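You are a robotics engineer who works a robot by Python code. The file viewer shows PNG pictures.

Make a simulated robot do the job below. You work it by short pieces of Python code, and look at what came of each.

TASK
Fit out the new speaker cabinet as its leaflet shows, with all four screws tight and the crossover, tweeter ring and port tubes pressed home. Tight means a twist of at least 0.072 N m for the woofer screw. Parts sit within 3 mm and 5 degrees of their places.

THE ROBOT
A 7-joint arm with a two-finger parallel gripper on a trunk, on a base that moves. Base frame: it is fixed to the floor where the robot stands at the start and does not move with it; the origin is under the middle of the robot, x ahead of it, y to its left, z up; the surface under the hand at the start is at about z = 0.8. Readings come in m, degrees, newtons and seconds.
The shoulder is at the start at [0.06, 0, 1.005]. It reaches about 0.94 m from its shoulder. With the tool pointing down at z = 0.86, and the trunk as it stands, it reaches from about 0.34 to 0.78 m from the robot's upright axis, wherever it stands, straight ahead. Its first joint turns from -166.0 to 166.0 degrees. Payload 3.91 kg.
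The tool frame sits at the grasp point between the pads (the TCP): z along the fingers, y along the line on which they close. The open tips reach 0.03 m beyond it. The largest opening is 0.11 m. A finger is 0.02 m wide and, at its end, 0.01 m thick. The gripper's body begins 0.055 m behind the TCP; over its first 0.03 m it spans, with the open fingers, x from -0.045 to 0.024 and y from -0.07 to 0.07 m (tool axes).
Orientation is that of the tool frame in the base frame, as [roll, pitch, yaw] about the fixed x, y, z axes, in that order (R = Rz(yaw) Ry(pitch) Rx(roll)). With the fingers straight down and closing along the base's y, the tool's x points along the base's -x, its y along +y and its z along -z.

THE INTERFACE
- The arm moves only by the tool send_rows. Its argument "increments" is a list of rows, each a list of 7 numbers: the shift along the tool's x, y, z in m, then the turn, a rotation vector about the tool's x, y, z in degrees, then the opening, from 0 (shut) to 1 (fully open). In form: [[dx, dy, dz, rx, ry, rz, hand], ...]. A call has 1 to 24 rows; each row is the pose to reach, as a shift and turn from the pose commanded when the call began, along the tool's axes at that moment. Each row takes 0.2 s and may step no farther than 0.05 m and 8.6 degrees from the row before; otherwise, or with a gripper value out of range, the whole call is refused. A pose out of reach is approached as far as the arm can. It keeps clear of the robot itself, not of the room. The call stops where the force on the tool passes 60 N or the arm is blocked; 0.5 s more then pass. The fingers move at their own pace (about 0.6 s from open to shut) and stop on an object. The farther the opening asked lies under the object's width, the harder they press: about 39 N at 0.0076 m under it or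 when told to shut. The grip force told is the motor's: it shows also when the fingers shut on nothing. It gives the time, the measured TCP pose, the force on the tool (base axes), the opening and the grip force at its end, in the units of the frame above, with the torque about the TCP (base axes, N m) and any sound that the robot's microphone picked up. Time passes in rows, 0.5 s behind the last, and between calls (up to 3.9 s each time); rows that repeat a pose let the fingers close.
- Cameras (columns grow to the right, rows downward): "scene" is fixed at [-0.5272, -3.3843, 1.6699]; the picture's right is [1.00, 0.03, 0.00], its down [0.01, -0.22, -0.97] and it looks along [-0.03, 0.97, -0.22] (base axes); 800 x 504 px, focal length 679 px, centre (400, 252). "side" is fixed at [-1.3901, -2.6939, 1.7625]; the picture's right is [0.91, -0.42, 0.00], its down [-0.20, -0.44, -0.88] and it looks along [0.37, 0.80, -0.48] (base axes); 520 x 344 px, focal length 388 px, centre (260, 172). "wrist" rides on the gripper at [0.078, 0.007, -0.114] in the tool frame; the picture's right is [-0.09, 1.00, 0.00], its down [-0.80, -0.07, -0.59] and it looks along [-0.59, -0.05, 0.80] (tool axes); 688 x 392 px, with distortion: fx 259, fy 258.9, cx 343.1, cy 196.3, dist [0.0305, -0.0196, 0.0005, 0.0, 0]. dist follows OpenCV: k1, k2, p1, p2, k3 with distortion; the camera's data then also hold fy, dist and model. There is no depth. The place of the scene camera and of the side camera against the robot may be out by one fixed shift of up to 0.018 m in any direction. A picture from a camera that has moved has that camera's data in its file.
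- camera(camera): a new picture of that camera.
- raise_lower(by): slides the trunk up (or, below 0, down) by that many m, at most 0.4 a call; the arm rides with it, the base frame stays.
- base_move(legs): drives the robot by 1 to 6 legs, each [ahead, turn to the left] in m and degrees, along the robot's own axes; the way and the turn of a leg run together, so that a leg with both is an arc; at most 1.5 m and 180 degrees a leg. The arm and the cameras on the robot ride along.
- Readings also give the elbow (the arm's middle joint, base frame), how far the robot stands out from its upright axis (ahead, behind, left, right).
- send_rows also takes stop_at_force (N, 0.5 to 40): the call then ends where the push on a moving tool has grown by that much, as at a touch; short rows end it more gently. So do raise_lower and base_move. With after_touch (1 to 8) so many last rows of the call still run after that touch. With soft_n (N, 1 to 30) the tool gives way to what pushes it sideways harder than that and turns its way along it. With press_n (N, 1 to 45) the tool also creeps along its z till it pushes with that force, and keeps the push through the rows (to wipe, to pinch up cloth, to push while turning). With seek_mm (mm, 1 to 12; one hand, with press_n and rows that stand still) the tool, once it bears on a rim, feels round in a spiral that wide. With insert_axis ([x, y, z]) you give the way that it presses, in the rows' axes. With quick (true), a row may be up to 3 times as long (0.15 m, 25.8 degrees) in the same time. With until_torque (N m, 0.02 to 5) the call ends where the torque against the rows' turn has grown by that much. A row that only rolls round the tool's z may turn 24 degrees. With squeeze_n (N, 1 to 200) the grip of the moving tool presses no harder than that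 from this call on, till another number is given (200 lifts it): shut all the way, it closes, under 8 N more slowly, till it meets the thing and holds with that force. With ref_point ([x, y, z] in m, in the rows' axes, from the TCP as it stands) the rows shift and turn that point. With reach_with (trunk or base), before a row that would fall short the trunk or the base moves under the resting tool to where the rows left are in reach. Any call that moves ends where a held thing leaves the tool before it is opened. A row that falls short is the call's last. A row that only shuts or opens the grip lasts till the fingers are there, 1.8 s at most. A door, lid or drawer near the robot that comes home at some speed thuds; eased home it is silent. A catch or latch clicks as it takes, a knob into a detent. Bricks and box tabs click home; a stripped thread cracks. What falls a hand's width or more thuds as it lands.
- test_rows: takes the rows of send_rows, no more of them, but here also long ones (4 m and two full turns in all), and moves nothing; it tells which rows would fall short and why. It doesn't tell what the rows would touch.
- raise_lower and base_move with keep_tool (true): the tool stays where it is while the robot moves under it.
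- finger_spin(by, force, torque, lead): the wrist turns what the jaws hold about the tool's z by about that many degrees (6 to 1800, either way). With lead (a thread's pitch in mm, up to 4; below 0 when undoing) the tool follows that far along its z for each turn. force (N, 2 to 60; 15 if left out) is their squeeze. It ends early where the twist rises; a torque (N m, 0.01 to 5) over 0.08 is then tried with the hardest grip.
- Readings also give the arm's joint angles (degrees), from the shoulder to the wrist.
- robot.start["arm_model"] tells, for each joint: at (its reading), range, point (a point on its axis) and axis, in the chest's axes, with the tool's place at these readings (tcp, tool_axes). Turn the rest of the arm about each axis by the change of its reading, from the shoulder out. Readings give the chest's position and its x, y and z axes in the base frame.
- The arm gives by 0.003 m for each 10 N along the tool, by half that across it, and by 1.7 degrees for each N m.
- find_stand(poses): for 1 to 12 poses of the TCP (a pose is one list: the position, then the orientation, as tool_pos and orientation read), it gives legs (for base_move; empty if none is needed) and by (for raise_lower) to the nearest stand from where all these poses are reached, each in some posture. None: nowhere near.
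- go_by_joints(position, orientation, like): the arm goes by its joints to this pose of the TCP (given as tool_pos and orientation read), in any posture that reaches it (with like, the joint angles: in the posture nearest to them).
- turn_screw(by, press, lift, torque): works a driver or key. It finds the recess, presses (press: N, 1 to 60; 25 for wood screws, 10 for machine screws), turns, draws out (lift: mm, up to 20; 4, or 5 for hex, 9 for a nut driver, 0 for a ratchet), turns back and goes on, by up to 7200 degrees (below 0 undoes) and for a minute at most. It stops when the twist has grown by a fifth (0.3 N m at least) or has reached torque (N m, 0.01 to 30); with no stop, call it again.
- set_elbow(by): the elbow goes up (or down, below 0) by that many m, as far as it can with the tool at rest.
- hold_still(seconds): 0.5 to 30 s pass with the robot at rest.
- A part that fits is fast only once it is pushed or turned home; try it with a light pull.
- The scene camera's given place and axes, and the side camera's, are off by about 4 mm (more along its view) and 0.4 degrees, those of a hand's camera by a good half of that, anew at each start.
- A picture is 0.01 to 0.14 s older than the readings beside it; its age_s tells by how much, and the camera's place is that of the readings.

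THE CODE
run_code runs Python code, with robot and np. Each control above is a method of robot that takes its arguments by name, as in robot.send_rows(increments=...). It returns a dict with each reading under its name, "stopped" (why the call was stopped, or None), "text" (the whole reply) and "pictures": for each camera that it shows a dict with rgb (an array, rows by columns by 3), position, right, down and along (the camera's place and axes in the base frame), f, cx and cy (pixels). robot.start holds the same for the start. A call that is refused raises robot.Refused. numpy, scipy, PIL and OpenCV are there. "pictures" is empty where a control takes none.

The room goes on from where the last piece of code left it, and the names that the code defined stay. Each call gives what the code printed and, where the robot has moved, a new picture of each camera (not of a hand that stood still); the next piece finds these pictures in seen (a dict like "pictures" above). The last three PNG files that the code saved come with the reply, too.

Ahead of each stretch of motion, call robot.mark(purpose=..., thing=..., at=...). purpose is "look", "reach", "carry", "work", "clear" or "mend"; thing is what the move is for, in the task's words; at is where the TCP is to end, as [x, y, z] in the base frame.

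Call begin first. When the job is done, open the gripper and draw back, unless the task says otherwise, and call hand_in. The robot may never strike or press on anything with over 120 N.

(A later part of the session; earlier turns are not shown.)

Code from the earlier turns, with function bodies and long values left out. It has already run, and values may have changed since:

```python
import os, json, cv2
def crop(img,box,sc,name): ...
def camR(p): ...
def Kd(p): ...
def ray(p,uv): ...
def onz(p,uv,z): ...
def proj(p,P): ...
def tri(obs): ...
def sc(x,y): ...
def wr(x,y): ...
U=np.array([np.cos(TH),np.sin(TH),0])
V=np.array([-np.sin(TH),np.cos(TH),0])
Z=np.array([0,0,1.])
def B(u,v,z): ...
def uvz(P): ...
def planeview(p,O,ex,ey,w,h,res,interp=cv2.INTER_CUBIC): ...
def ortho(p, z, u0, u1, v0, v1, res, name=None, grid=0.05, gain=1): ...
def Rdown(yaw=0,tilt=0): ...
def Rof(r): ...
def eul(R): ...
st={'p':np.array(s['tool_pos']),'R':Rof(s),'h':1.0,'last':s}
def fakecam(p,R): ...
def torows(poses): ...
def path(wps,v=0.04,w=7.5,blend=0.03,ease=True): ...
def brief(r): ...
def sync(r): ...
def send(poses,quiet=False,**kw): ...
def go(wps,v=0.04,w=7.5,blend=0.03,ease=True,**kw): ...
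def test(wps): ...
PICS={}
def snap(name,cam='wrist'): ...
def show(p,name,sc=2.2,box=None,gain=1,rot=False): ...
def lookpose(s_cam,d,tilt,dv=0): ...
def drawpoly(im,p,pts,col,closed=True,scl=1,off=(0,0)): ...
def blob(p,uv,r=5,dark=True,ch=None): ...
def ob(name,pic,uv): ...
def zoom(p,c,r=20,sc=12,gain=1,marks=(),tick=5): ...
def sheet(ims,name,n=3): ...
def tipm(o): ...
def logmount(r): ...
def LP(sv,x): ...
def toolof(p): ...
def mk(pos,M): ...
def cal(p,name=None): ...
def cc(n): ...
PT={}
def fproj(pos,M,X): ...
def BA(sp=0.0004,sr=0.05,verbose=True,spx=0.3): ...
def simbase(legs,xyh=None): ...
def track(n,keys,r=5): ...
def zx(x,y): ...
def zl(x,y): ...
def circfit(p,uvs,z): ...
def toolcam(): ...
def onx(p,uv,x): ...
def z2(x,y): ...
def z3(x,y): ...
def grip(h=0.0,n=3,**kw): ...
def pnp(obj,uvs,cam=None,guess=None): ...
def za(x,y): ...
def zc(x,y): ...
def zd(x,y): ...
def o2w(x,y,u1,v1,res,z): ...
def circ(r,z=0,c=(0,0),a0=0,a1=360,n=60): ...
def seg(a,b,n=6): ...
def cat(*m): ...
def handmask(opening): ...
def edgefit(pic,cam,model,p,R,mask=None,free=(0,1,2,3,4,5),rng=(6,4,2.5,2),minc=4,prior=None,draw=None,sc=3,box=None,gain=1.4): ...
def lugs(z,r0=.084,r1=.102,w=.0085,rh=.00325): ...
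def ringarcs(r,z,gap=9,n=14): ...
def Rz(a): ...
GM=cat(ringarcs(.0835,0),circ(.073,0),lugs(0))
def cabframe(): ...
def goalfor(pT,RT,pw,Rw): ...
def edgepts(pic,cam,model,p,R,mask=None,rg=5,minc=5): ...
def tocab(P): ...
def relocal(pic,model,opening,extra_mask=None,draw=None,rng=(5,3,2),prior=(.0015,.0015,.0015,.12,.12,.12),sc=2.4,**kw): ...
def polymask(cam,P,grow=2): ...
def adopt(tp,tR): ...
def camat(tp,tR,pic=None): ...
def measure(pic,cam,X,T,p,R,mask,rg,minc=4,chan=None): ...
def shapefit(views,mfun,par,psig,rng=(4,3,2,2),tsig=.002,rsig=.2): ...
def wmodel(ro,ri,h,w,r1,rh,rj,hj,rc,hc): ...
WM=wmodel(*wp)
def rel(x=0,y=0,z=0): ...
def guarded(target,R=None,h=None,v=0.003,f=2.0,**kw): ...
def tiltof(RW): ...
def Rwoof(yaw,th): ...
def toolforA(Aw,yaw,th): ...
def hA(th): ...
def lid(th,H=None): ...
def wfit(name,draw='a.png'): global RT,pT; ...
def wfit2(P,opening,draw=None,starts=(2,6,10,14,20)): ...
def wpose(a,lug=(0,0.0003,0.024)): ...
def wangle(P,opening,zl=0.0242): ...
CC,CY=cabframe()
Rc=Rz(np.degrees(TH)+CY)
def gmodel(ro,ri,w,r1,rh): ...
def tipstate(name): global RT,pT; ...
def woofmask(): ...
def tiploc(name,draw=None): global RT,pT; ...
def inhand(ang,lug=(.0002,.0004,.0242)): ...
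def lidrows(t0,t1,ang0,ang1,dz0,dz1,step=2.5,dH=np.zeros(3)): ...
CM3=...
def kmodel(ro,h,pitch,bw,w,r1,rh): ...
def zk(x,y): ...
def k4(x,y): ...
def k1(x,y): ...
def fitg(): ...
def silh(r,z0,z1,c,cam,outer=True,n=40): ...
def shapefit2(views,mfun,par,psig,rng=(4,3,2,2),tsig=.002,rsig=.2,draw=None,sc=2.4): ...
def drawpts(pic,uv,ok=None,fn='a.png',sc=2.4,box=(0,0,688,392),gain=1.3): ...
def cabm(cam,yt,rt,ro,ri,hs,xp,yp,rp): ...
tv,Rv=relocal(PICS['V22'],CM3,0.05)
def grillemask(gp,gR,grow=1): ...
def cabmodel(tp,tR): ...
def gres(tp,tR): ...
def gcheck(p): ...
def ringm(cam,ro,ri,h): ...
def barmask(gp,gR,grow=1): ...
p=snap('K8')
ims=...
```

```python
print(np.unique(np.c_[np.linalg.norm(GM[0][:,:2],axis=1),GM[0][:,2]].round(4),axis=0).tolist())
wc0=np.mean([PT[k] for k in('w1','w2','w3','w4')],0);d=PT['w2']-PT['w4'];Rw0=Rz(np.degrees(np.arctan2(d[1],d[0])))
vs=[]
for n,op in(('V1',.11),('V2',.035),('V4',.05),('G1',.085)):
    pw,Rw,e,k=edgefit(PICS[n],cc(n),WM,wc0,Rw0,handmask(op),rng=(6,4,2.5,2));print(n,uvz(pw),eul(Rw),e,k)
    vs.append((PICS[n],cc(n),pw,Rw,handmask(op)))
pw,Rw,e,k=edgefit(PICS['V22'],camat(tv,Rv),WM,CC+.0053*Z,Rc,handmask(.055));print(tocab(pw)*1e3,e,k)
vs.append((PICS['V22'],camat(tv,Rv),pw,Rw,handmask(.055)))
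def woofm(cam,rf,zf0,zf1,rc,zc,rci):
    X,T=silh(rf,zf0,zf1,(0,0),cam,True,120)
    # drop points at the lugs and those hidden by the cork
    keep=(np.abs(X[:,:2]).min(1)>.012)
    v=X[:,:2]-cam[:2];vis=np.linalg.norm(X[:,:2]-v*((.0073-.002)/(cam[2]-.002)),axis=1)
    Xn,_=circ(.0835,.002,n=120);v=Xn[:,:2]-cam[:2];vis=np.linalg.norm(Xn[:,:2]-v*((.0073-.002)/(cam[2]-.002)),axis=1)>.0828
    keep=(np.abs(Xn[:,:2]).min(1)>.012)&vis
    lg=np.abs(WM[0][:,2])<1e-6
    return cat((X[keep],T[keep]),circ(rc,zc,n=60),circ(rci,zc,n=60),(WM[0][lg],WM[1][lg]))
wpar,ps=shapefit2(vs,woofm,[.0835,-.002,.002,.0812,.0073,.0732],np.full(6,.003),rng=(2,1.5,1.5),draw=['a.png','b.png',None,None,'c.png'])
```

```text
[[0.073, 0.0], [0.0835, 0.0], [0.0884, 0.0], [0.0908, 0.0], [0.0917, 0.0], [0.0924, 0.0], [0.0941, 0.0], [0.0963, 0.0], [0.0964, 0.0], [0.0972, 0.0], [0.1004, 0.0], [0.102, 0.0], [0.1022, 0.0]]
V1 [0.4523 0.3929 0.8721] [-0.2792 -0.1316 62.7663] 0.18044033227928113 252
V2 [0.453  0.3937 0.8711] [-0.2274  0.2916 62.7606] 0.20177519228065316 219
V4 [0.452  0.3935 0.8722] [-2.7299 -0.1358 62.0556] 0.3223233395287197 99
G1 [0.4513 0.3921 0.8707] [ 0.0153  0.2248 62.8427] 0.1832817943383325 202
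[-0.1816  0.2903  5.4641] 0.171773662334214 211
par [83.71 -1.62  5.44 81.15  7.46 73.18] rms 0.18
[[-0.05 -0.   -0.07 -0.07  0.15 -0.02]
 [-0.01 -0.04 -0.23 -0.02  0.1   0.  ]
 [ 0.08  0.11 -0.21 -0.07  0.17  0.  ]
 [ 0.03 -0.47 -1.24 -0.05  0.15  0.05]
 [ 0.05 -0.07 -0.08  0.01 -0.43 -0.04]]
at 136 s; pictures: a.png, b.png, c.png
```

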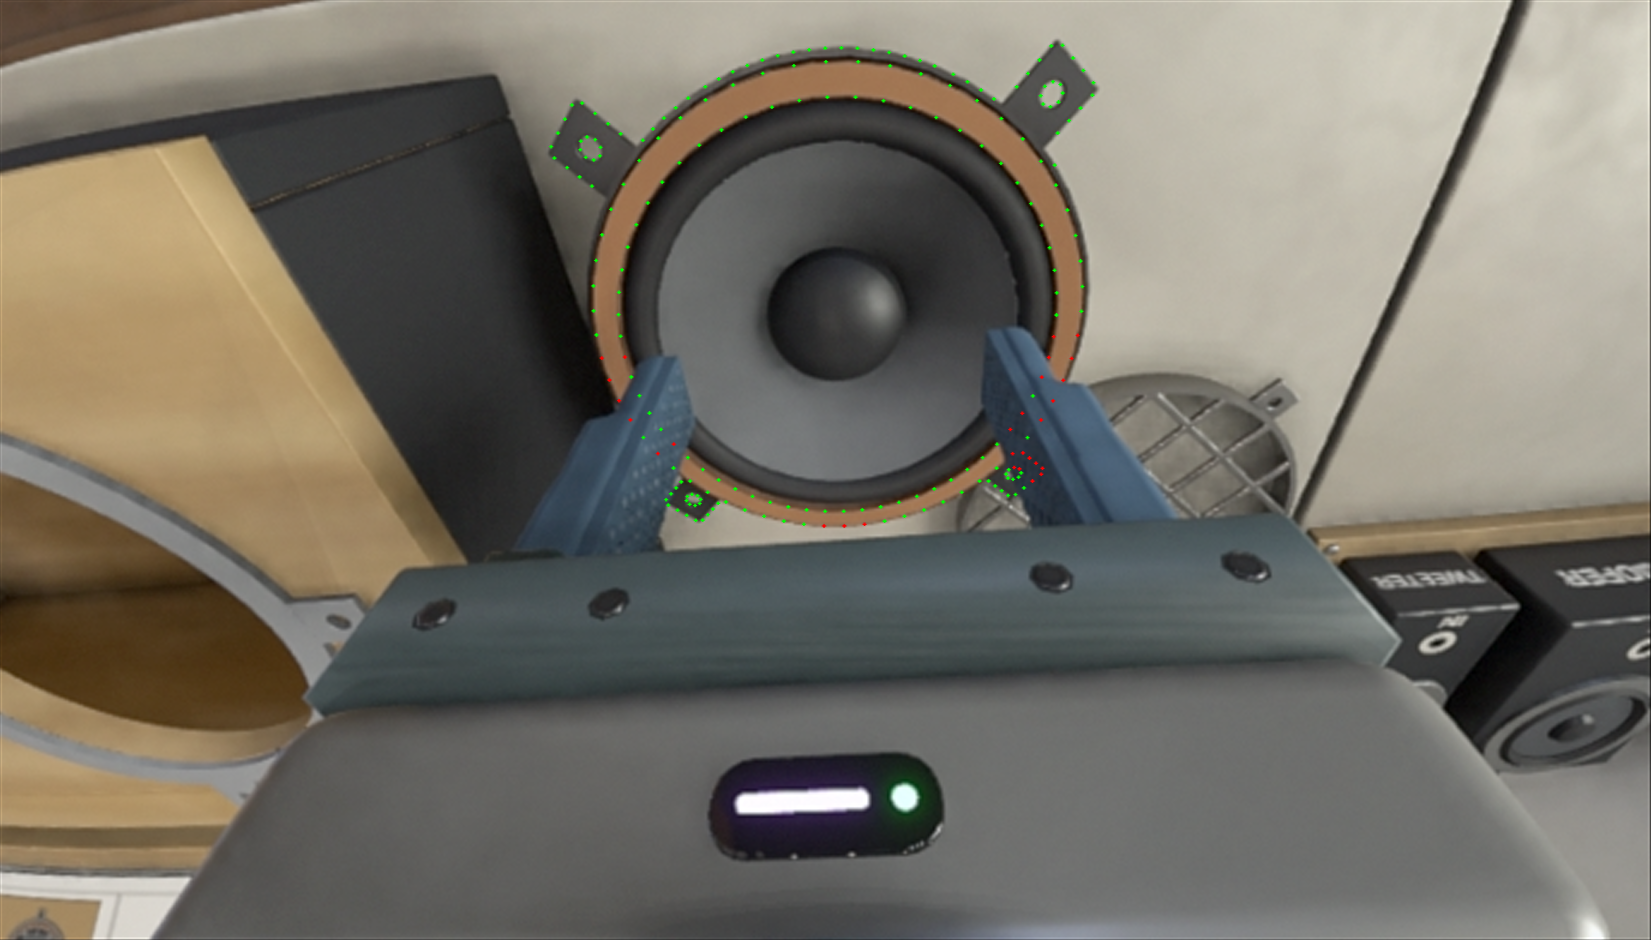

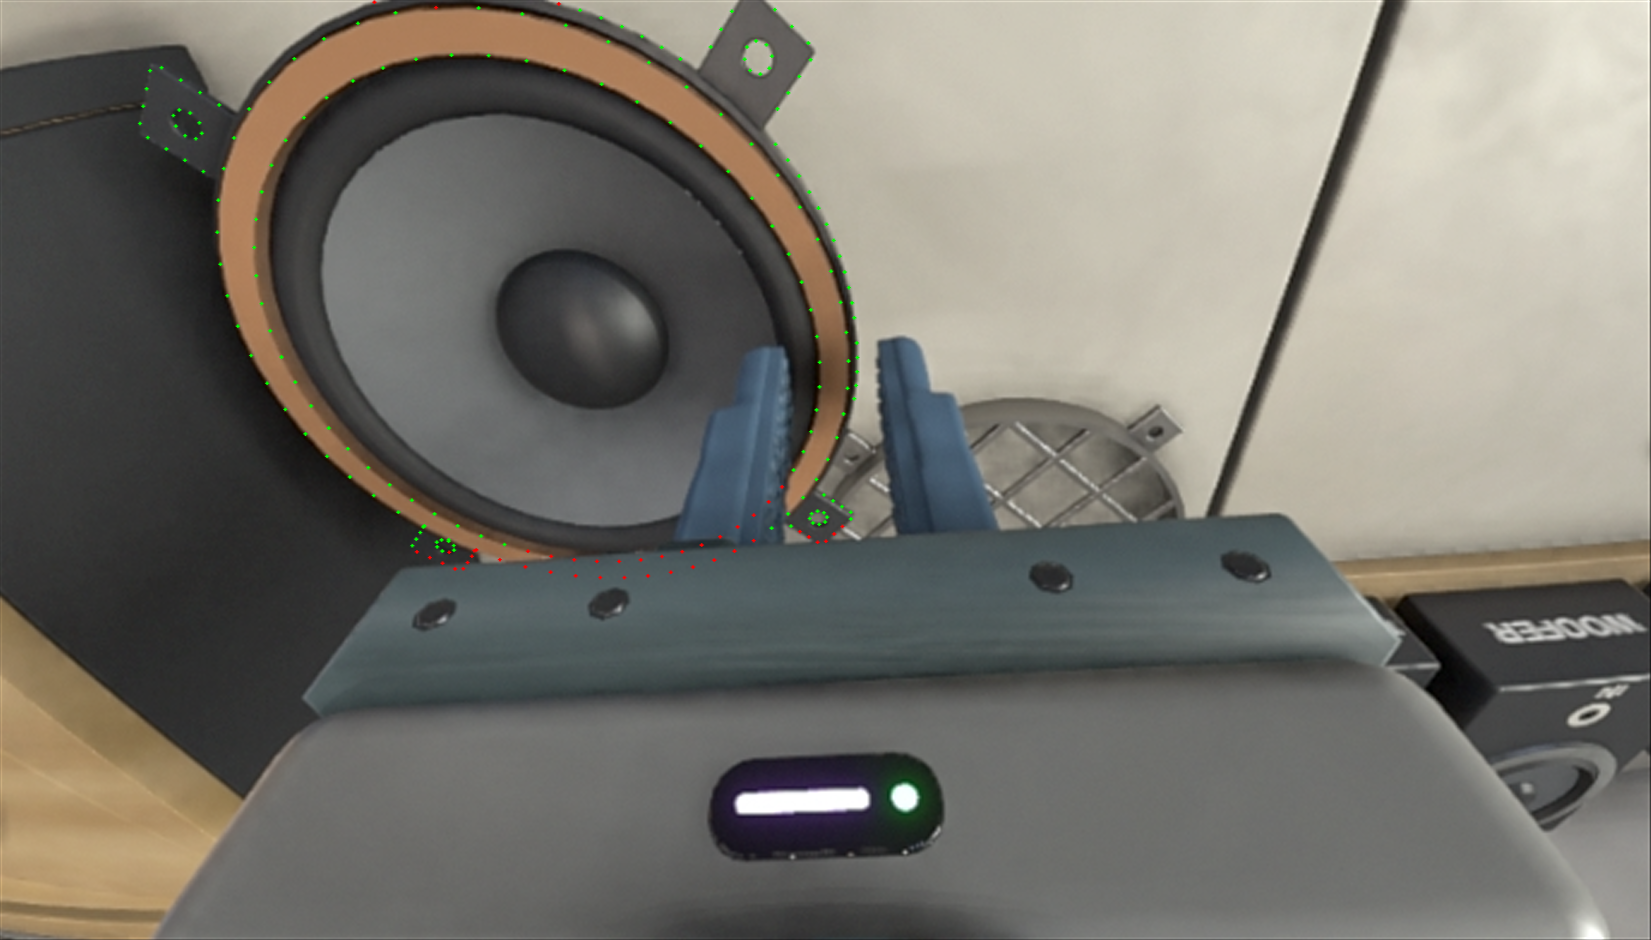

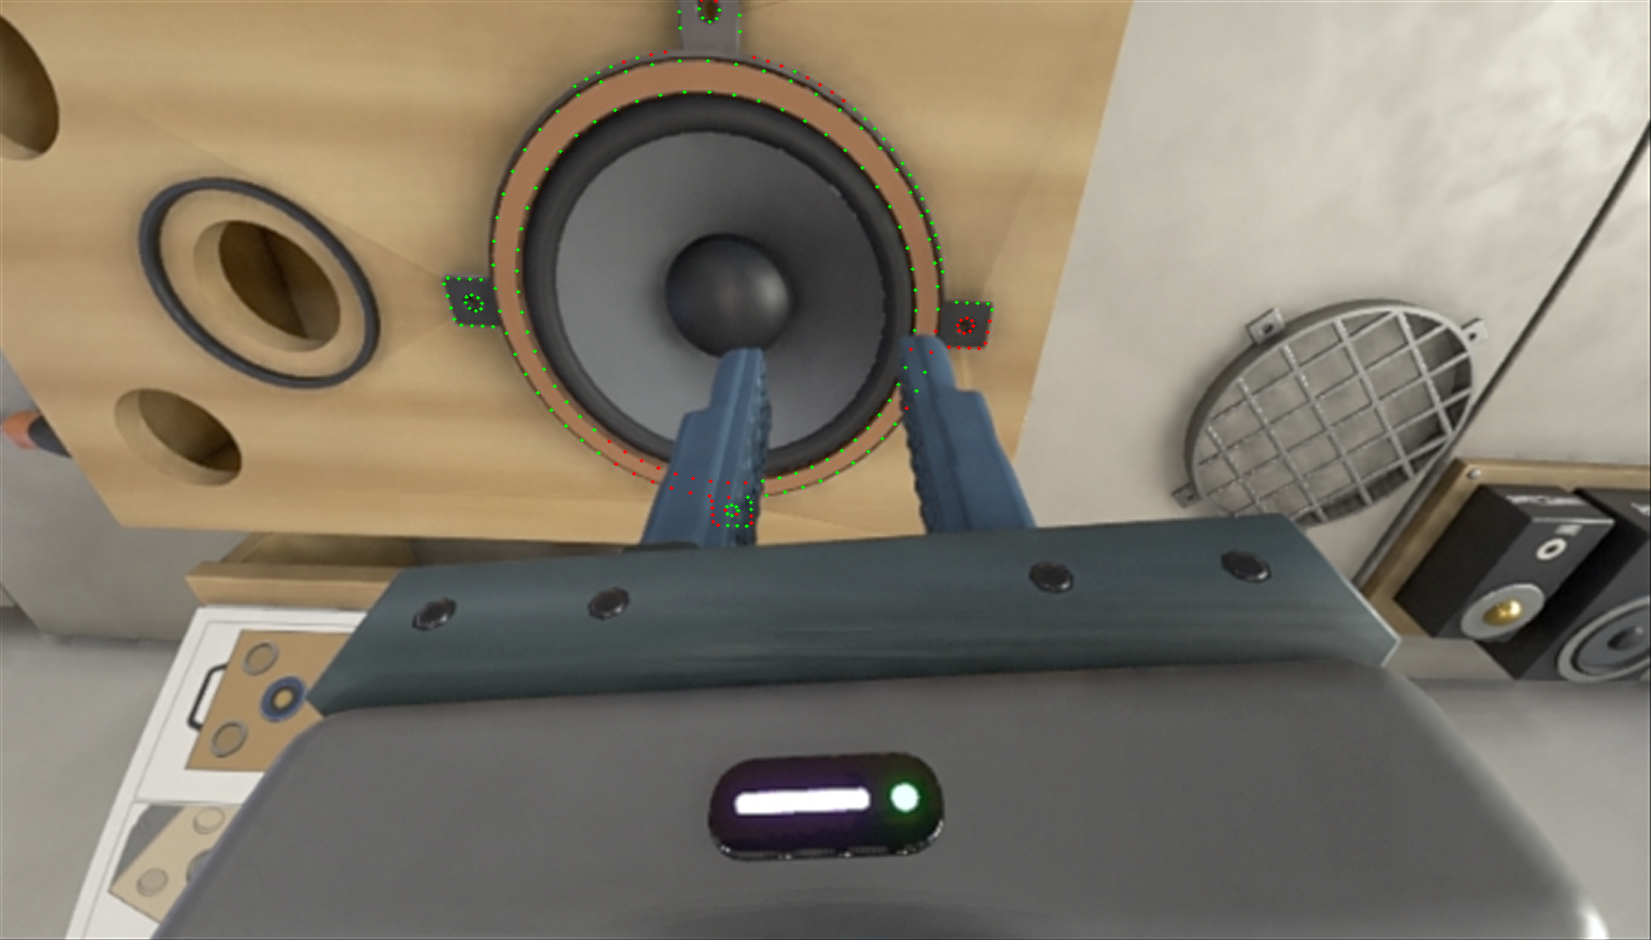

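```python
show(PICS['X5'],'a.png',5,(40,0,400,230),1.5)
show(PICS['W0'],'b.png',8,(140,80,340,230),1.2)
print(uvz(cc('X5')['position']),uvz(cc('W0')['position']))
show(PICS['L1'],'c.png',2.4)
```

```text
[ 0.6867 -0.2657  1.1375] [ 0.3386 -0.0138  1.3523]
at 136 s; pictures: a.png, b.png, c.png
```

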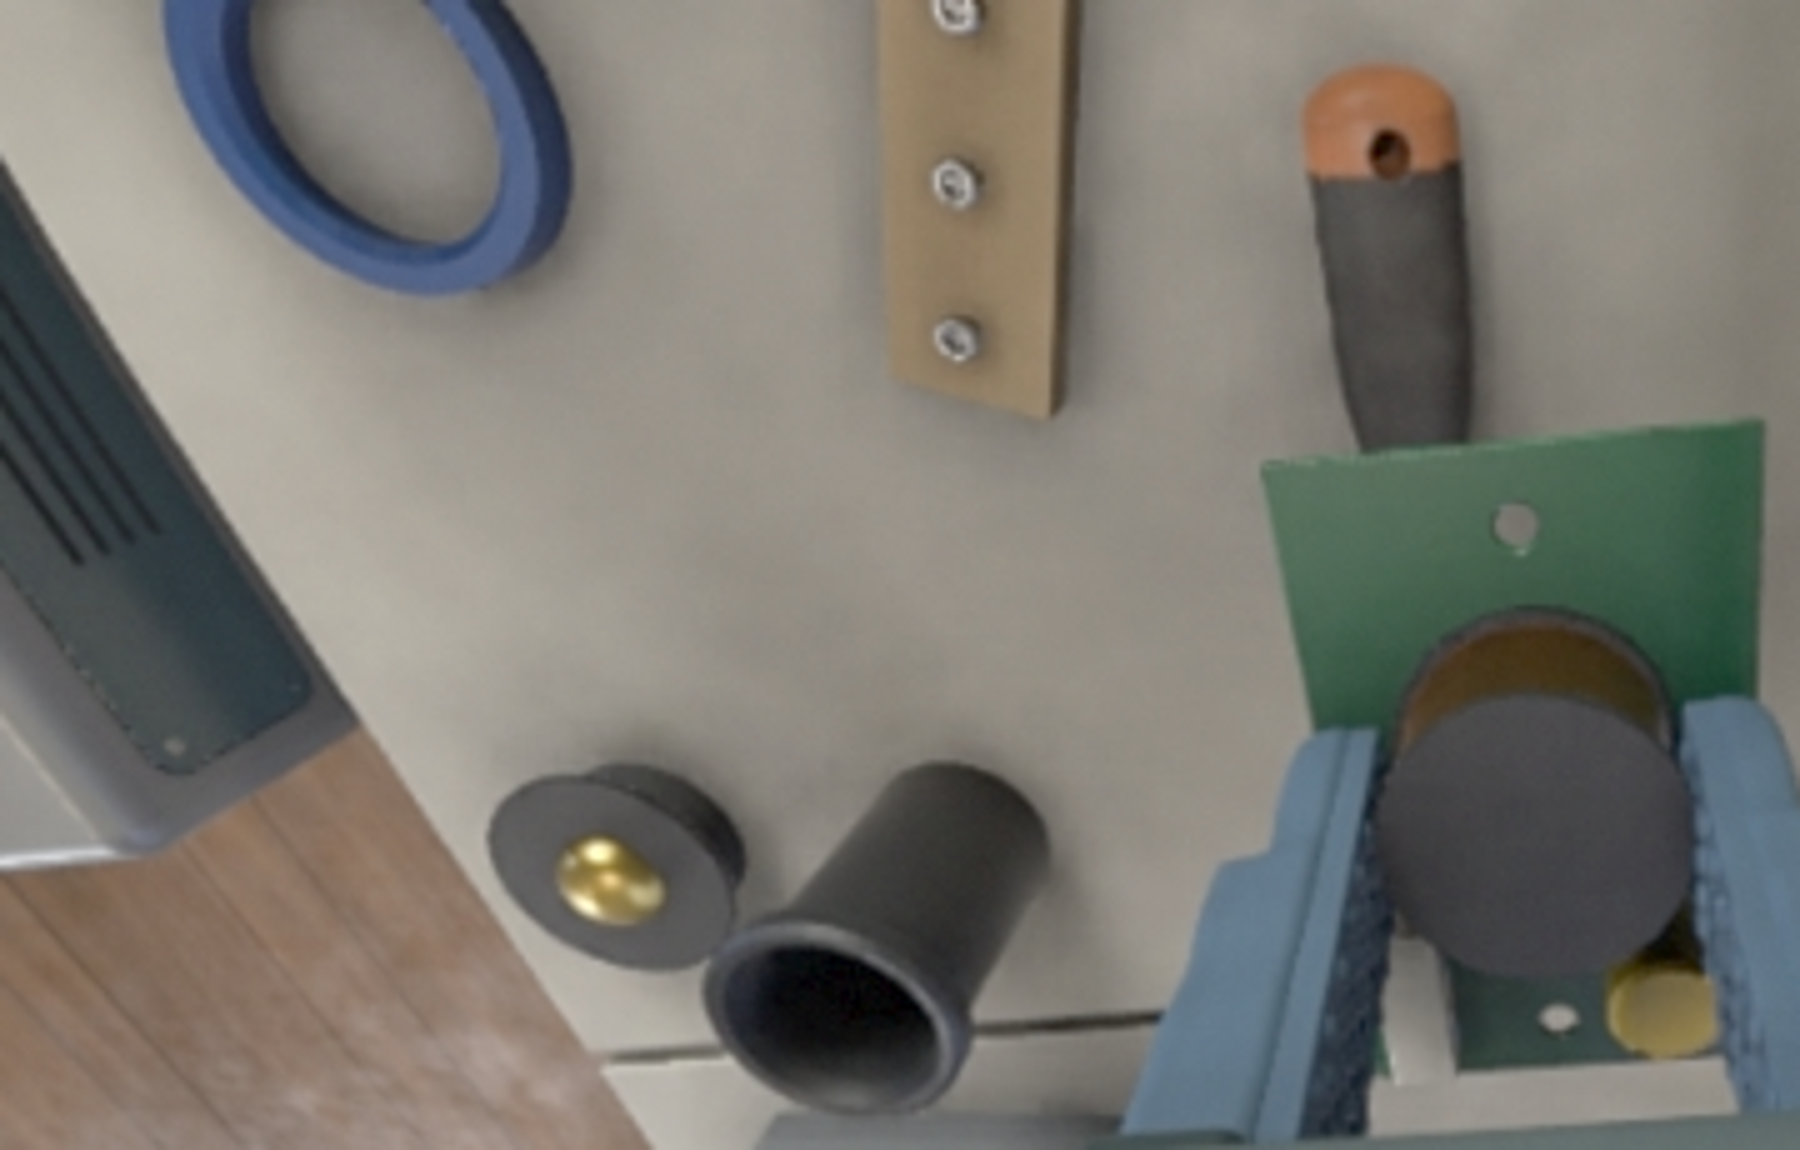

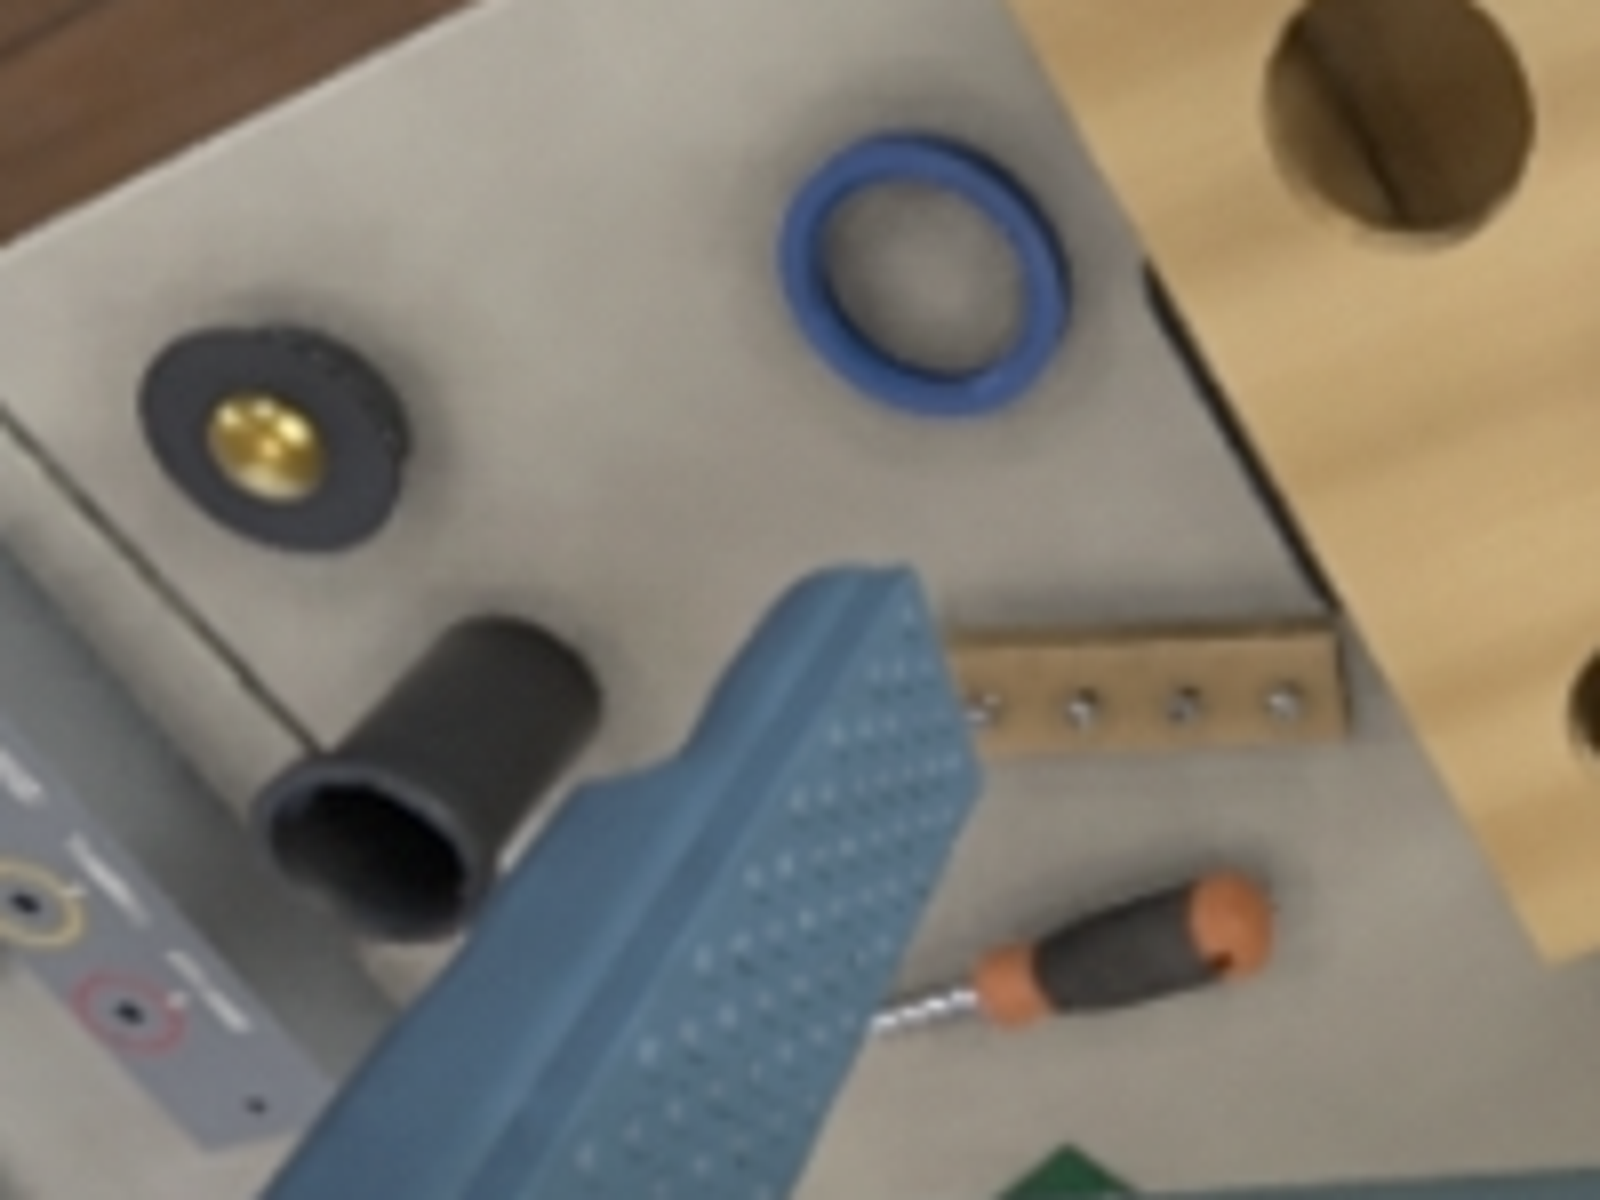

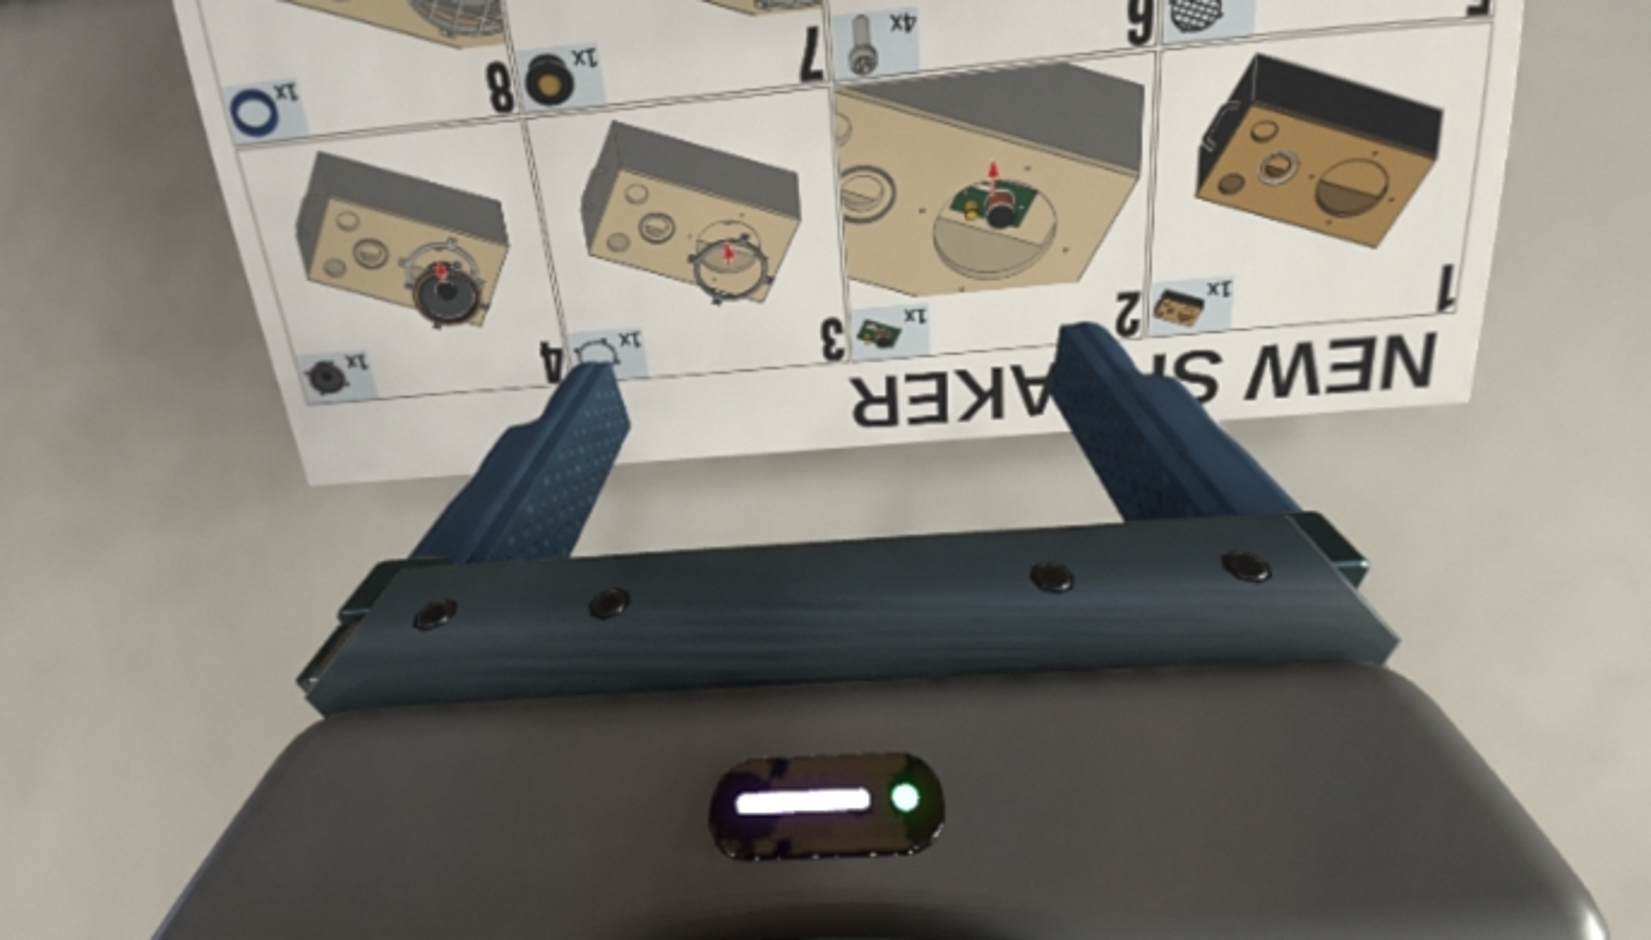

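```python
def x5(x,y): return np.array([40+x/5,y/5])
def w0(x,y): return np.array([140+x/8,80+y/8])
qx,qw=cc('X5'),cc('W0')
SX=[x5(954,9),x5(953,184),x5(954,339)];SW=[w0(1185,708),w0(1083,712),w0(980,715)]
for a,b in zip(SX,SW):
    X,e=tri([(qx,a),(qw,b)]);print(uvz(X),e)
zs=X[2]
print('s0',uvz(onz(qw,w0(1285,703),zs)))
for z in(.81,.815,.82):
    print(z,[uvz(onz(qx,x5(*c),z)).tolist() for c in((893,378),(1050,418),(1064,0),(878,0))],[uvz(onz(qw,w0(*c),z)).tolist() for c in((1334,634),(1344,738),(950,650),(985,755))])
X,e=tri([(qx,x5(1390,155)),(qw,w0(1222,964))]);print('hole',uvz(X),e)
X,e=tri([(qx,x5(610,880)),(qw,w0(268,447))]);print('dome',uvz(X),e)
print('handle',[uvz(onz(qw,w0(*c),z)).tolist() for c in((1148,290),(1330,605)) for z in(.86,.88,.9)])
sheet([zoom(PICS['L1'],(360,18),18,16,1),zoom(qx,x5(953,184),12,24,1.2),zoom(PICS['X1'],(225,150),18,16,1.6),zoom(PICS['X3'],(224,175),18,16,1.6)],'a.png',2)
show(PICS['L2'],'b.png',2.4)
show(PICS['X3'],'c.png',2.4,gain=1.6)
```

```text
[ 0.5769 -0.255   0.8233] [array([ 0.2, -0.8]), array([-0.3, -0. ])]
[ 0.5667 -0.2832  0.8238] [array([ 0.1, -0.6]), array([-0.3,  0. ])]
[ 0.5565 -0.3117  0.8235] [array([ 0.1, -0.3]), array([-0.1,  0. ])]
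s0 [ 0.5868 -0.2262  0.8235]
0.81 [[0.5336233864784072, -0.32075778239097064, 0.81], [0.5673690985057415, -0.3323596060812497, 0.81], [0.5943311244864977, -0.2557412347234465, 0.81], [0.5570987372393955, -0.25238541357634847, 0.81]] [[0.5777258433201365, -0.20721438595829586, 0.81], [0.6107839622606527, -0.22076875113030472, 0.81], [0.5397571006579757, -0.3148272077738124, 0.81], [0.5747937737653274, -0.3253680224205401, 0.81]]
0.815 [[0.5359613605514582, -0.31991762899500253, 0.815], [0.5691918334010235, -0.3313423127246858, 0.815], [0.5957421954617519, -0.2558937725628699, 0.815], [0.5590782829463734, -0.25258918905233946, 0.815]] [[0.5755209730014684, -0.2054306879406875, 0.815], [0.6082742787557562, -0.21886007476039457, 0.815], [0.537902322050477, -0.312051263126696, 0.815], [0.5726159386649925, -0.32249488593671655, 0.815]]
0.82 [[0.538299334624509, -0.3190774755990344, 0.82], [0.5710145682963056, -0.3303250193681219, 0.82], [0.5971532664370061, -0.25604631040229325, 0.82], [0.5610578286533513, -0.2527929645283304, 0.82]] [[0.5733161026828001, -0.20364698992307909, 0.82], [0.6057645952508597, -0.2169513983904844, 0.82], [0.5360475434429784, -0.30927531847957945, 0.82], [0.5704381035646575, -0.31962174945289296, 0.82]]
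hole [ 0.6582 -0.2854  0.8343] [array([ 0.2, -0.5]), array([-0.2, -0. ])]
dome [ 0.4128 -0.4387  0.827 ] [array([-0.1,  0.4]), array([ 0.3, -0.1])]
handle [[0.4558236782913814, -0.1880561816006097, 0.8600000000000001], [0.45106106672220486, -0.1809750685339645, 0.88], [0.4462984551530283, -0.1738939554673193, 0.9], [0.547551338606236, -0.1863907102386081, 0.8599999999999999], [0.539061994288665, -0.17937726233037832, 0.88], [0.5305726499710939, -0.17236381442214863, 0.8999999999999999]]
at 136 s; pictures: a.png, b.png, c.png
```

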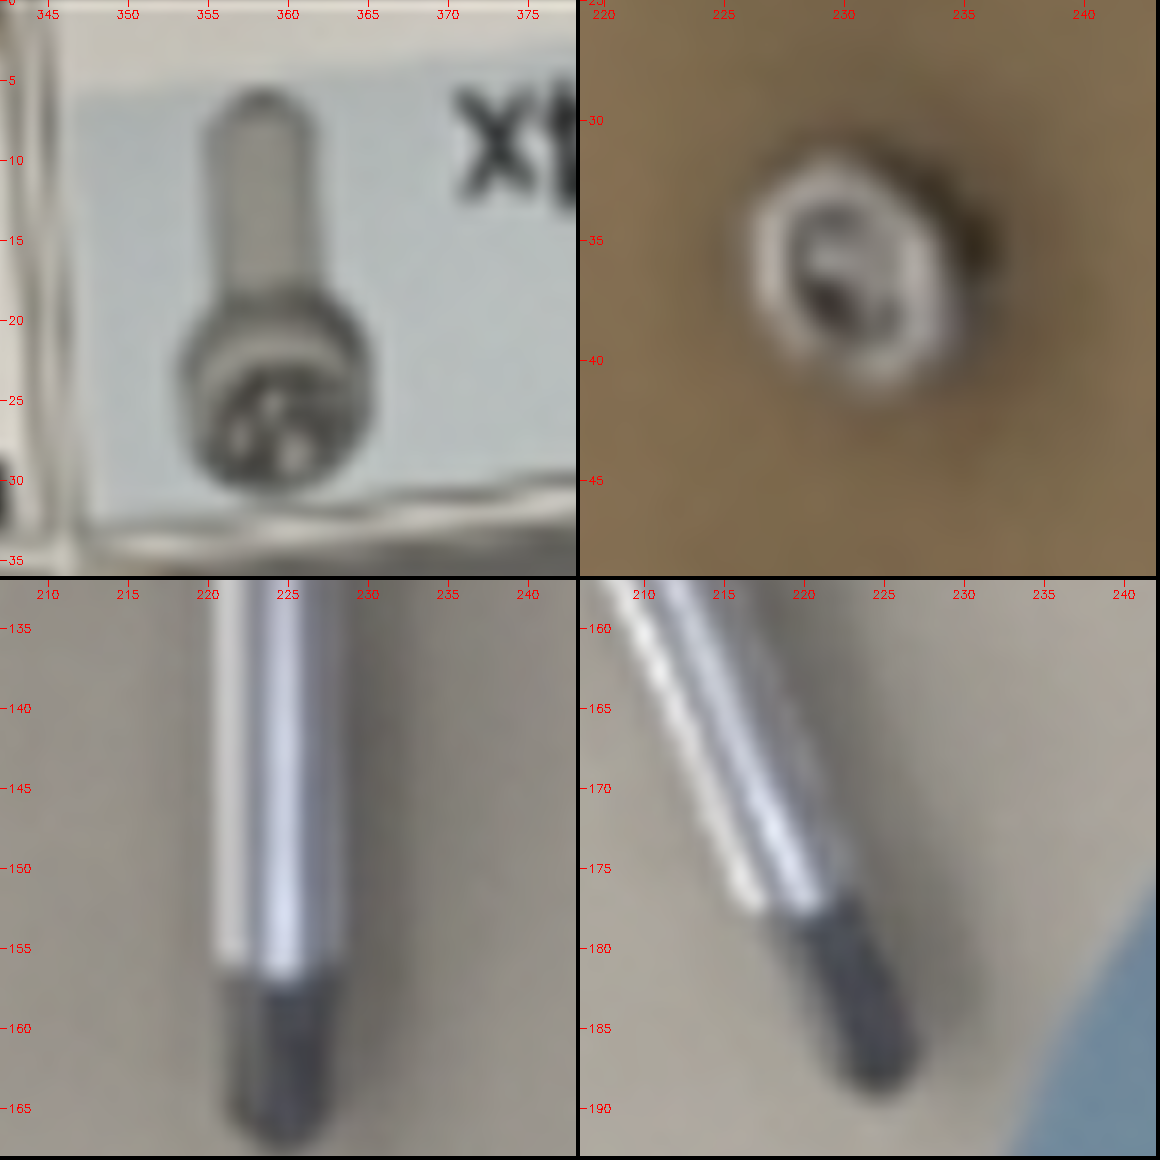

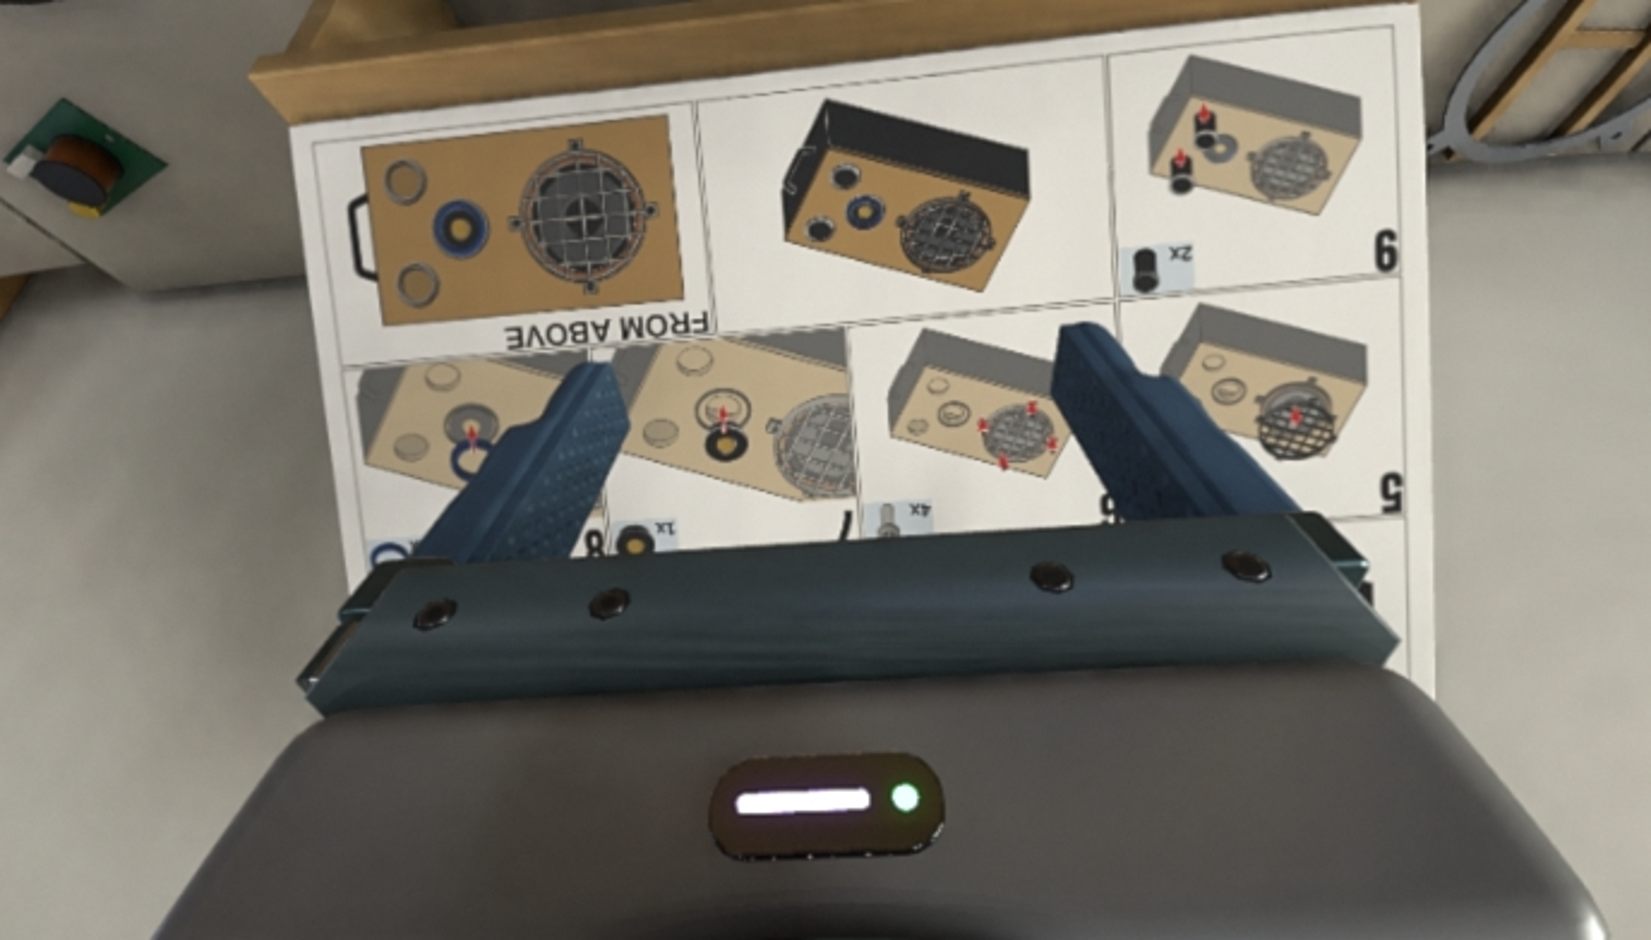

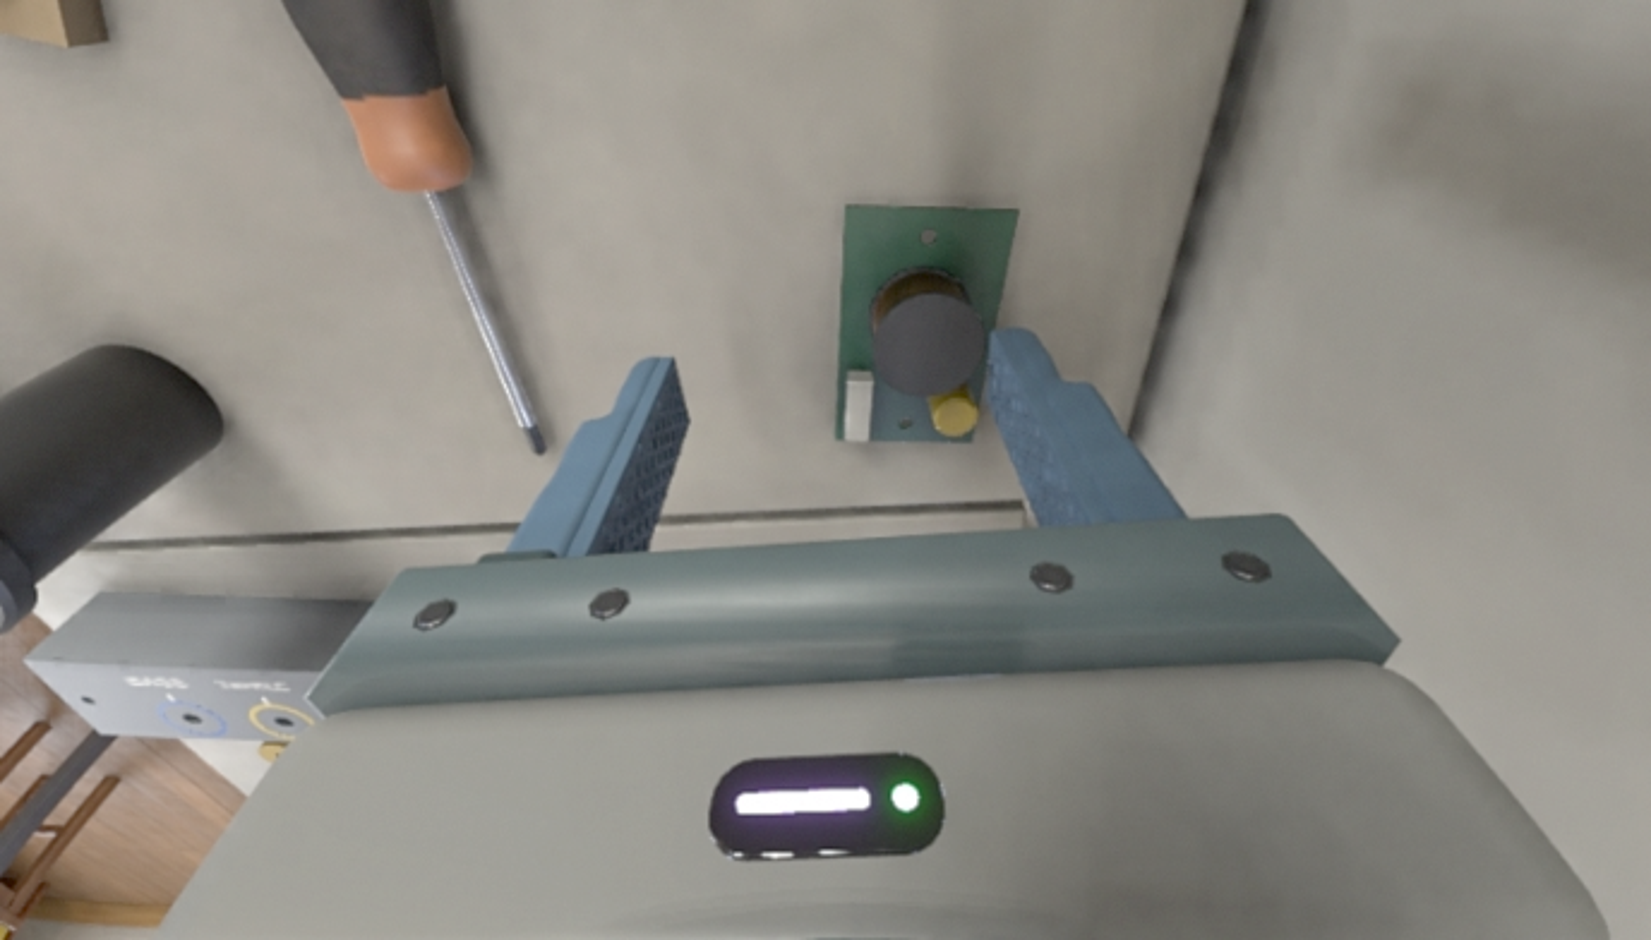

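```python
SC=[B(.5868,-.2262,.8235),B(.5769,-.255,.8235),B(.5667,-.2832,.8235),B(.5565,-.3117,.8235)]
for d in(.27,.31,.35):
    s=d*V
    print('=== d',d)
    for name,wp in dict(
      s1=[(B(.55,-.1,1.06),Rdown(0)),(B(.577,-.255,1.0),Rdown(0)),(B(.577,-.255,.847),Rdown(0)),(B(.577,-.255,1.03),Rdown(0)),(B(.39,.147,1.04),Rdown(0)),(B(.39,.147,.995),Rdown(0))],
      s3=[(B(.556,-.312,1.03),Rdown(-90)),(B(.556,-.312,.847),Rdown(-90)),(B(.556,-.312,1.03),Rdown(-90)),(B(.49,.248,1.04),Rdown(-90)),(B(.49,.248,.995),Rdown(-90))],
      s2=[(B(.567,-.283,1.03),Rdown(90)),(B(.567,-.283,.847),Rdown(90)),(B(.567,-.283,1.03),Rdown(90)),(B(.59,.149,1.04),Rdown(179)),(B(.59,.149,.995),Rdown(179))],
      dr=[(B(.658,-.31,1.03),Rdown(90)),(B(.658,-.31,.832),Rdown(90)),(B(.658,-.31,1.15),Rdown(90)),(B(.49,.242,1.15),Rdown(0)),(B(.49,.242,1.13),Rdown(0)),(B(.396,.147,1.13),Rdown(0))]).items():
        t=robot.test_rows(increments=torows([(p_+s,R_,.3) for p_,R_ in wp]))['text'];print(name,t)
```

```text
=== d 0.27
s1 every row is in reach
s3 every row is in reach
s2 every row is in reach
dr would fall short: row 1, 3, 4 (row 1: the arm is stretched; short by 0.015 m and 4.0 degrees; another posture of the arm reaches the last pose; with reach_with the robot looks for a place from which the rows are in reach)
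=== d 0.31
s1 every row is in reach
s3 every row is in reach
s2 every row is in reach
dr would fall short: row 3, 4 (row 3: the arm is stretched; short by 0.093 m and 0.0 degrees; another posture of the arm reaches the last pose; with reach_with the robot looks for a place from which the rows are in reach)
=== d 0.35
s1 every row is in reach
s3 every row is in reach
s2 every row is in reach
dr would fall short: row 3 (row 3: the arm is stretched; short by 0.045 m and 0.0 degrees; another posture of the arm reaches the last pose; with reach_with the robot looks for a place from which the rows are in reach)
at 136 s; pictures: scene, wrist, side
```

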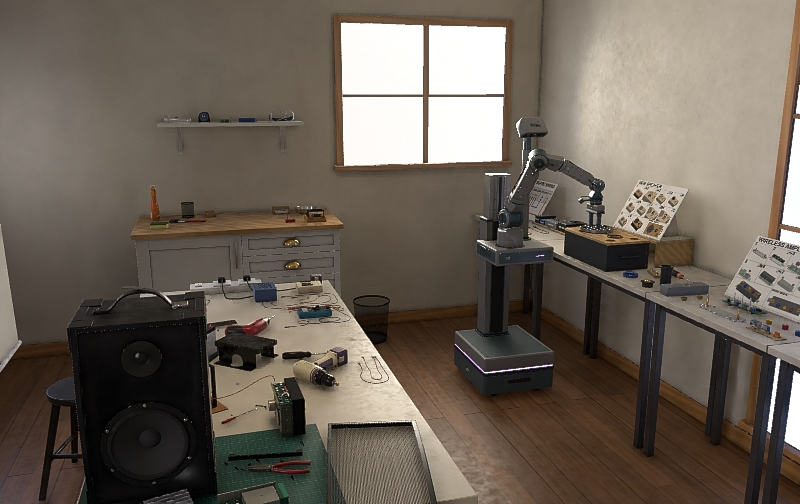

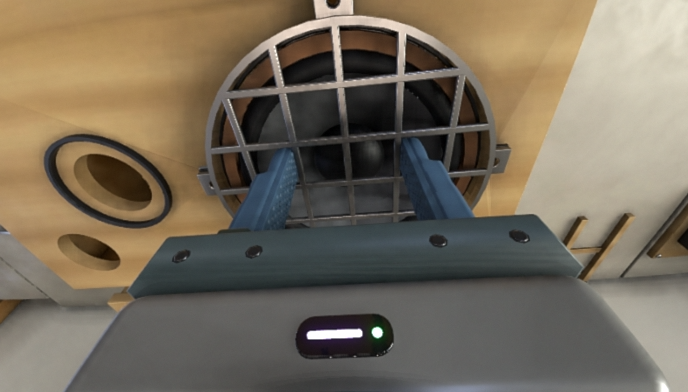

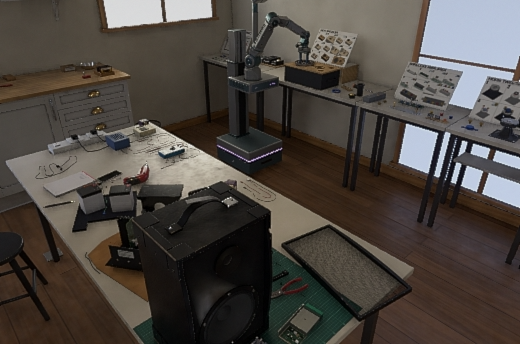

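```python
robot.mark(purpose='clear',thing='grille',at=(st['p']+.06*Z).tolist())
p1=st['p']+.003*Z
poses=[(st['p']+.0015*Z-.0002*U,st['R'],.56),(p1-.0003*U,st['R'],.70),(p1,st['R'],.70),(p1,st['R'],.70)]
st0=dict(st);st['p'],st['h']=p1,.70
poses+=path([(p1+.012*Z,None,None),(p1+.06*Z,None,None)],v=.018);st.update(st0)
r=send(poses)
p=snap('K9')
tp,tR=relocal(p,cat(cabmodel(cal(p)['tp'],cal(p)['tR']),CM3),r['opening'],polymask(cal(p),CC+circ(.11,.015)[0]),draw='a.png')
```

```text
t 138.6 uvz [0.4752 0.1493 1.0557] ori [-180.0, 0.6, -162.7] F(uvz) [-0.2  0.5  0.2] T(uvz) [ 0.02 -0.01  0.02] open 0.0774 ff 0.0 q [-9.3, 20.9, 61.2, 101.8, -19.4, 68.3, -13.7] | stop: None
   > joints allow a turn about the tool's z of: [200.0, -200.0]
   > stops so far: 1
reloc: tool [0.4744 0.1474 1.0564] minus cmd (mm) [ 0.1 -0.6 -0.1] rot vs cmd (uvz) [-0.18 -0.54  0.04] rms 0.11 236
at 139 s; pictures: scene, wrist, side, a.png
```

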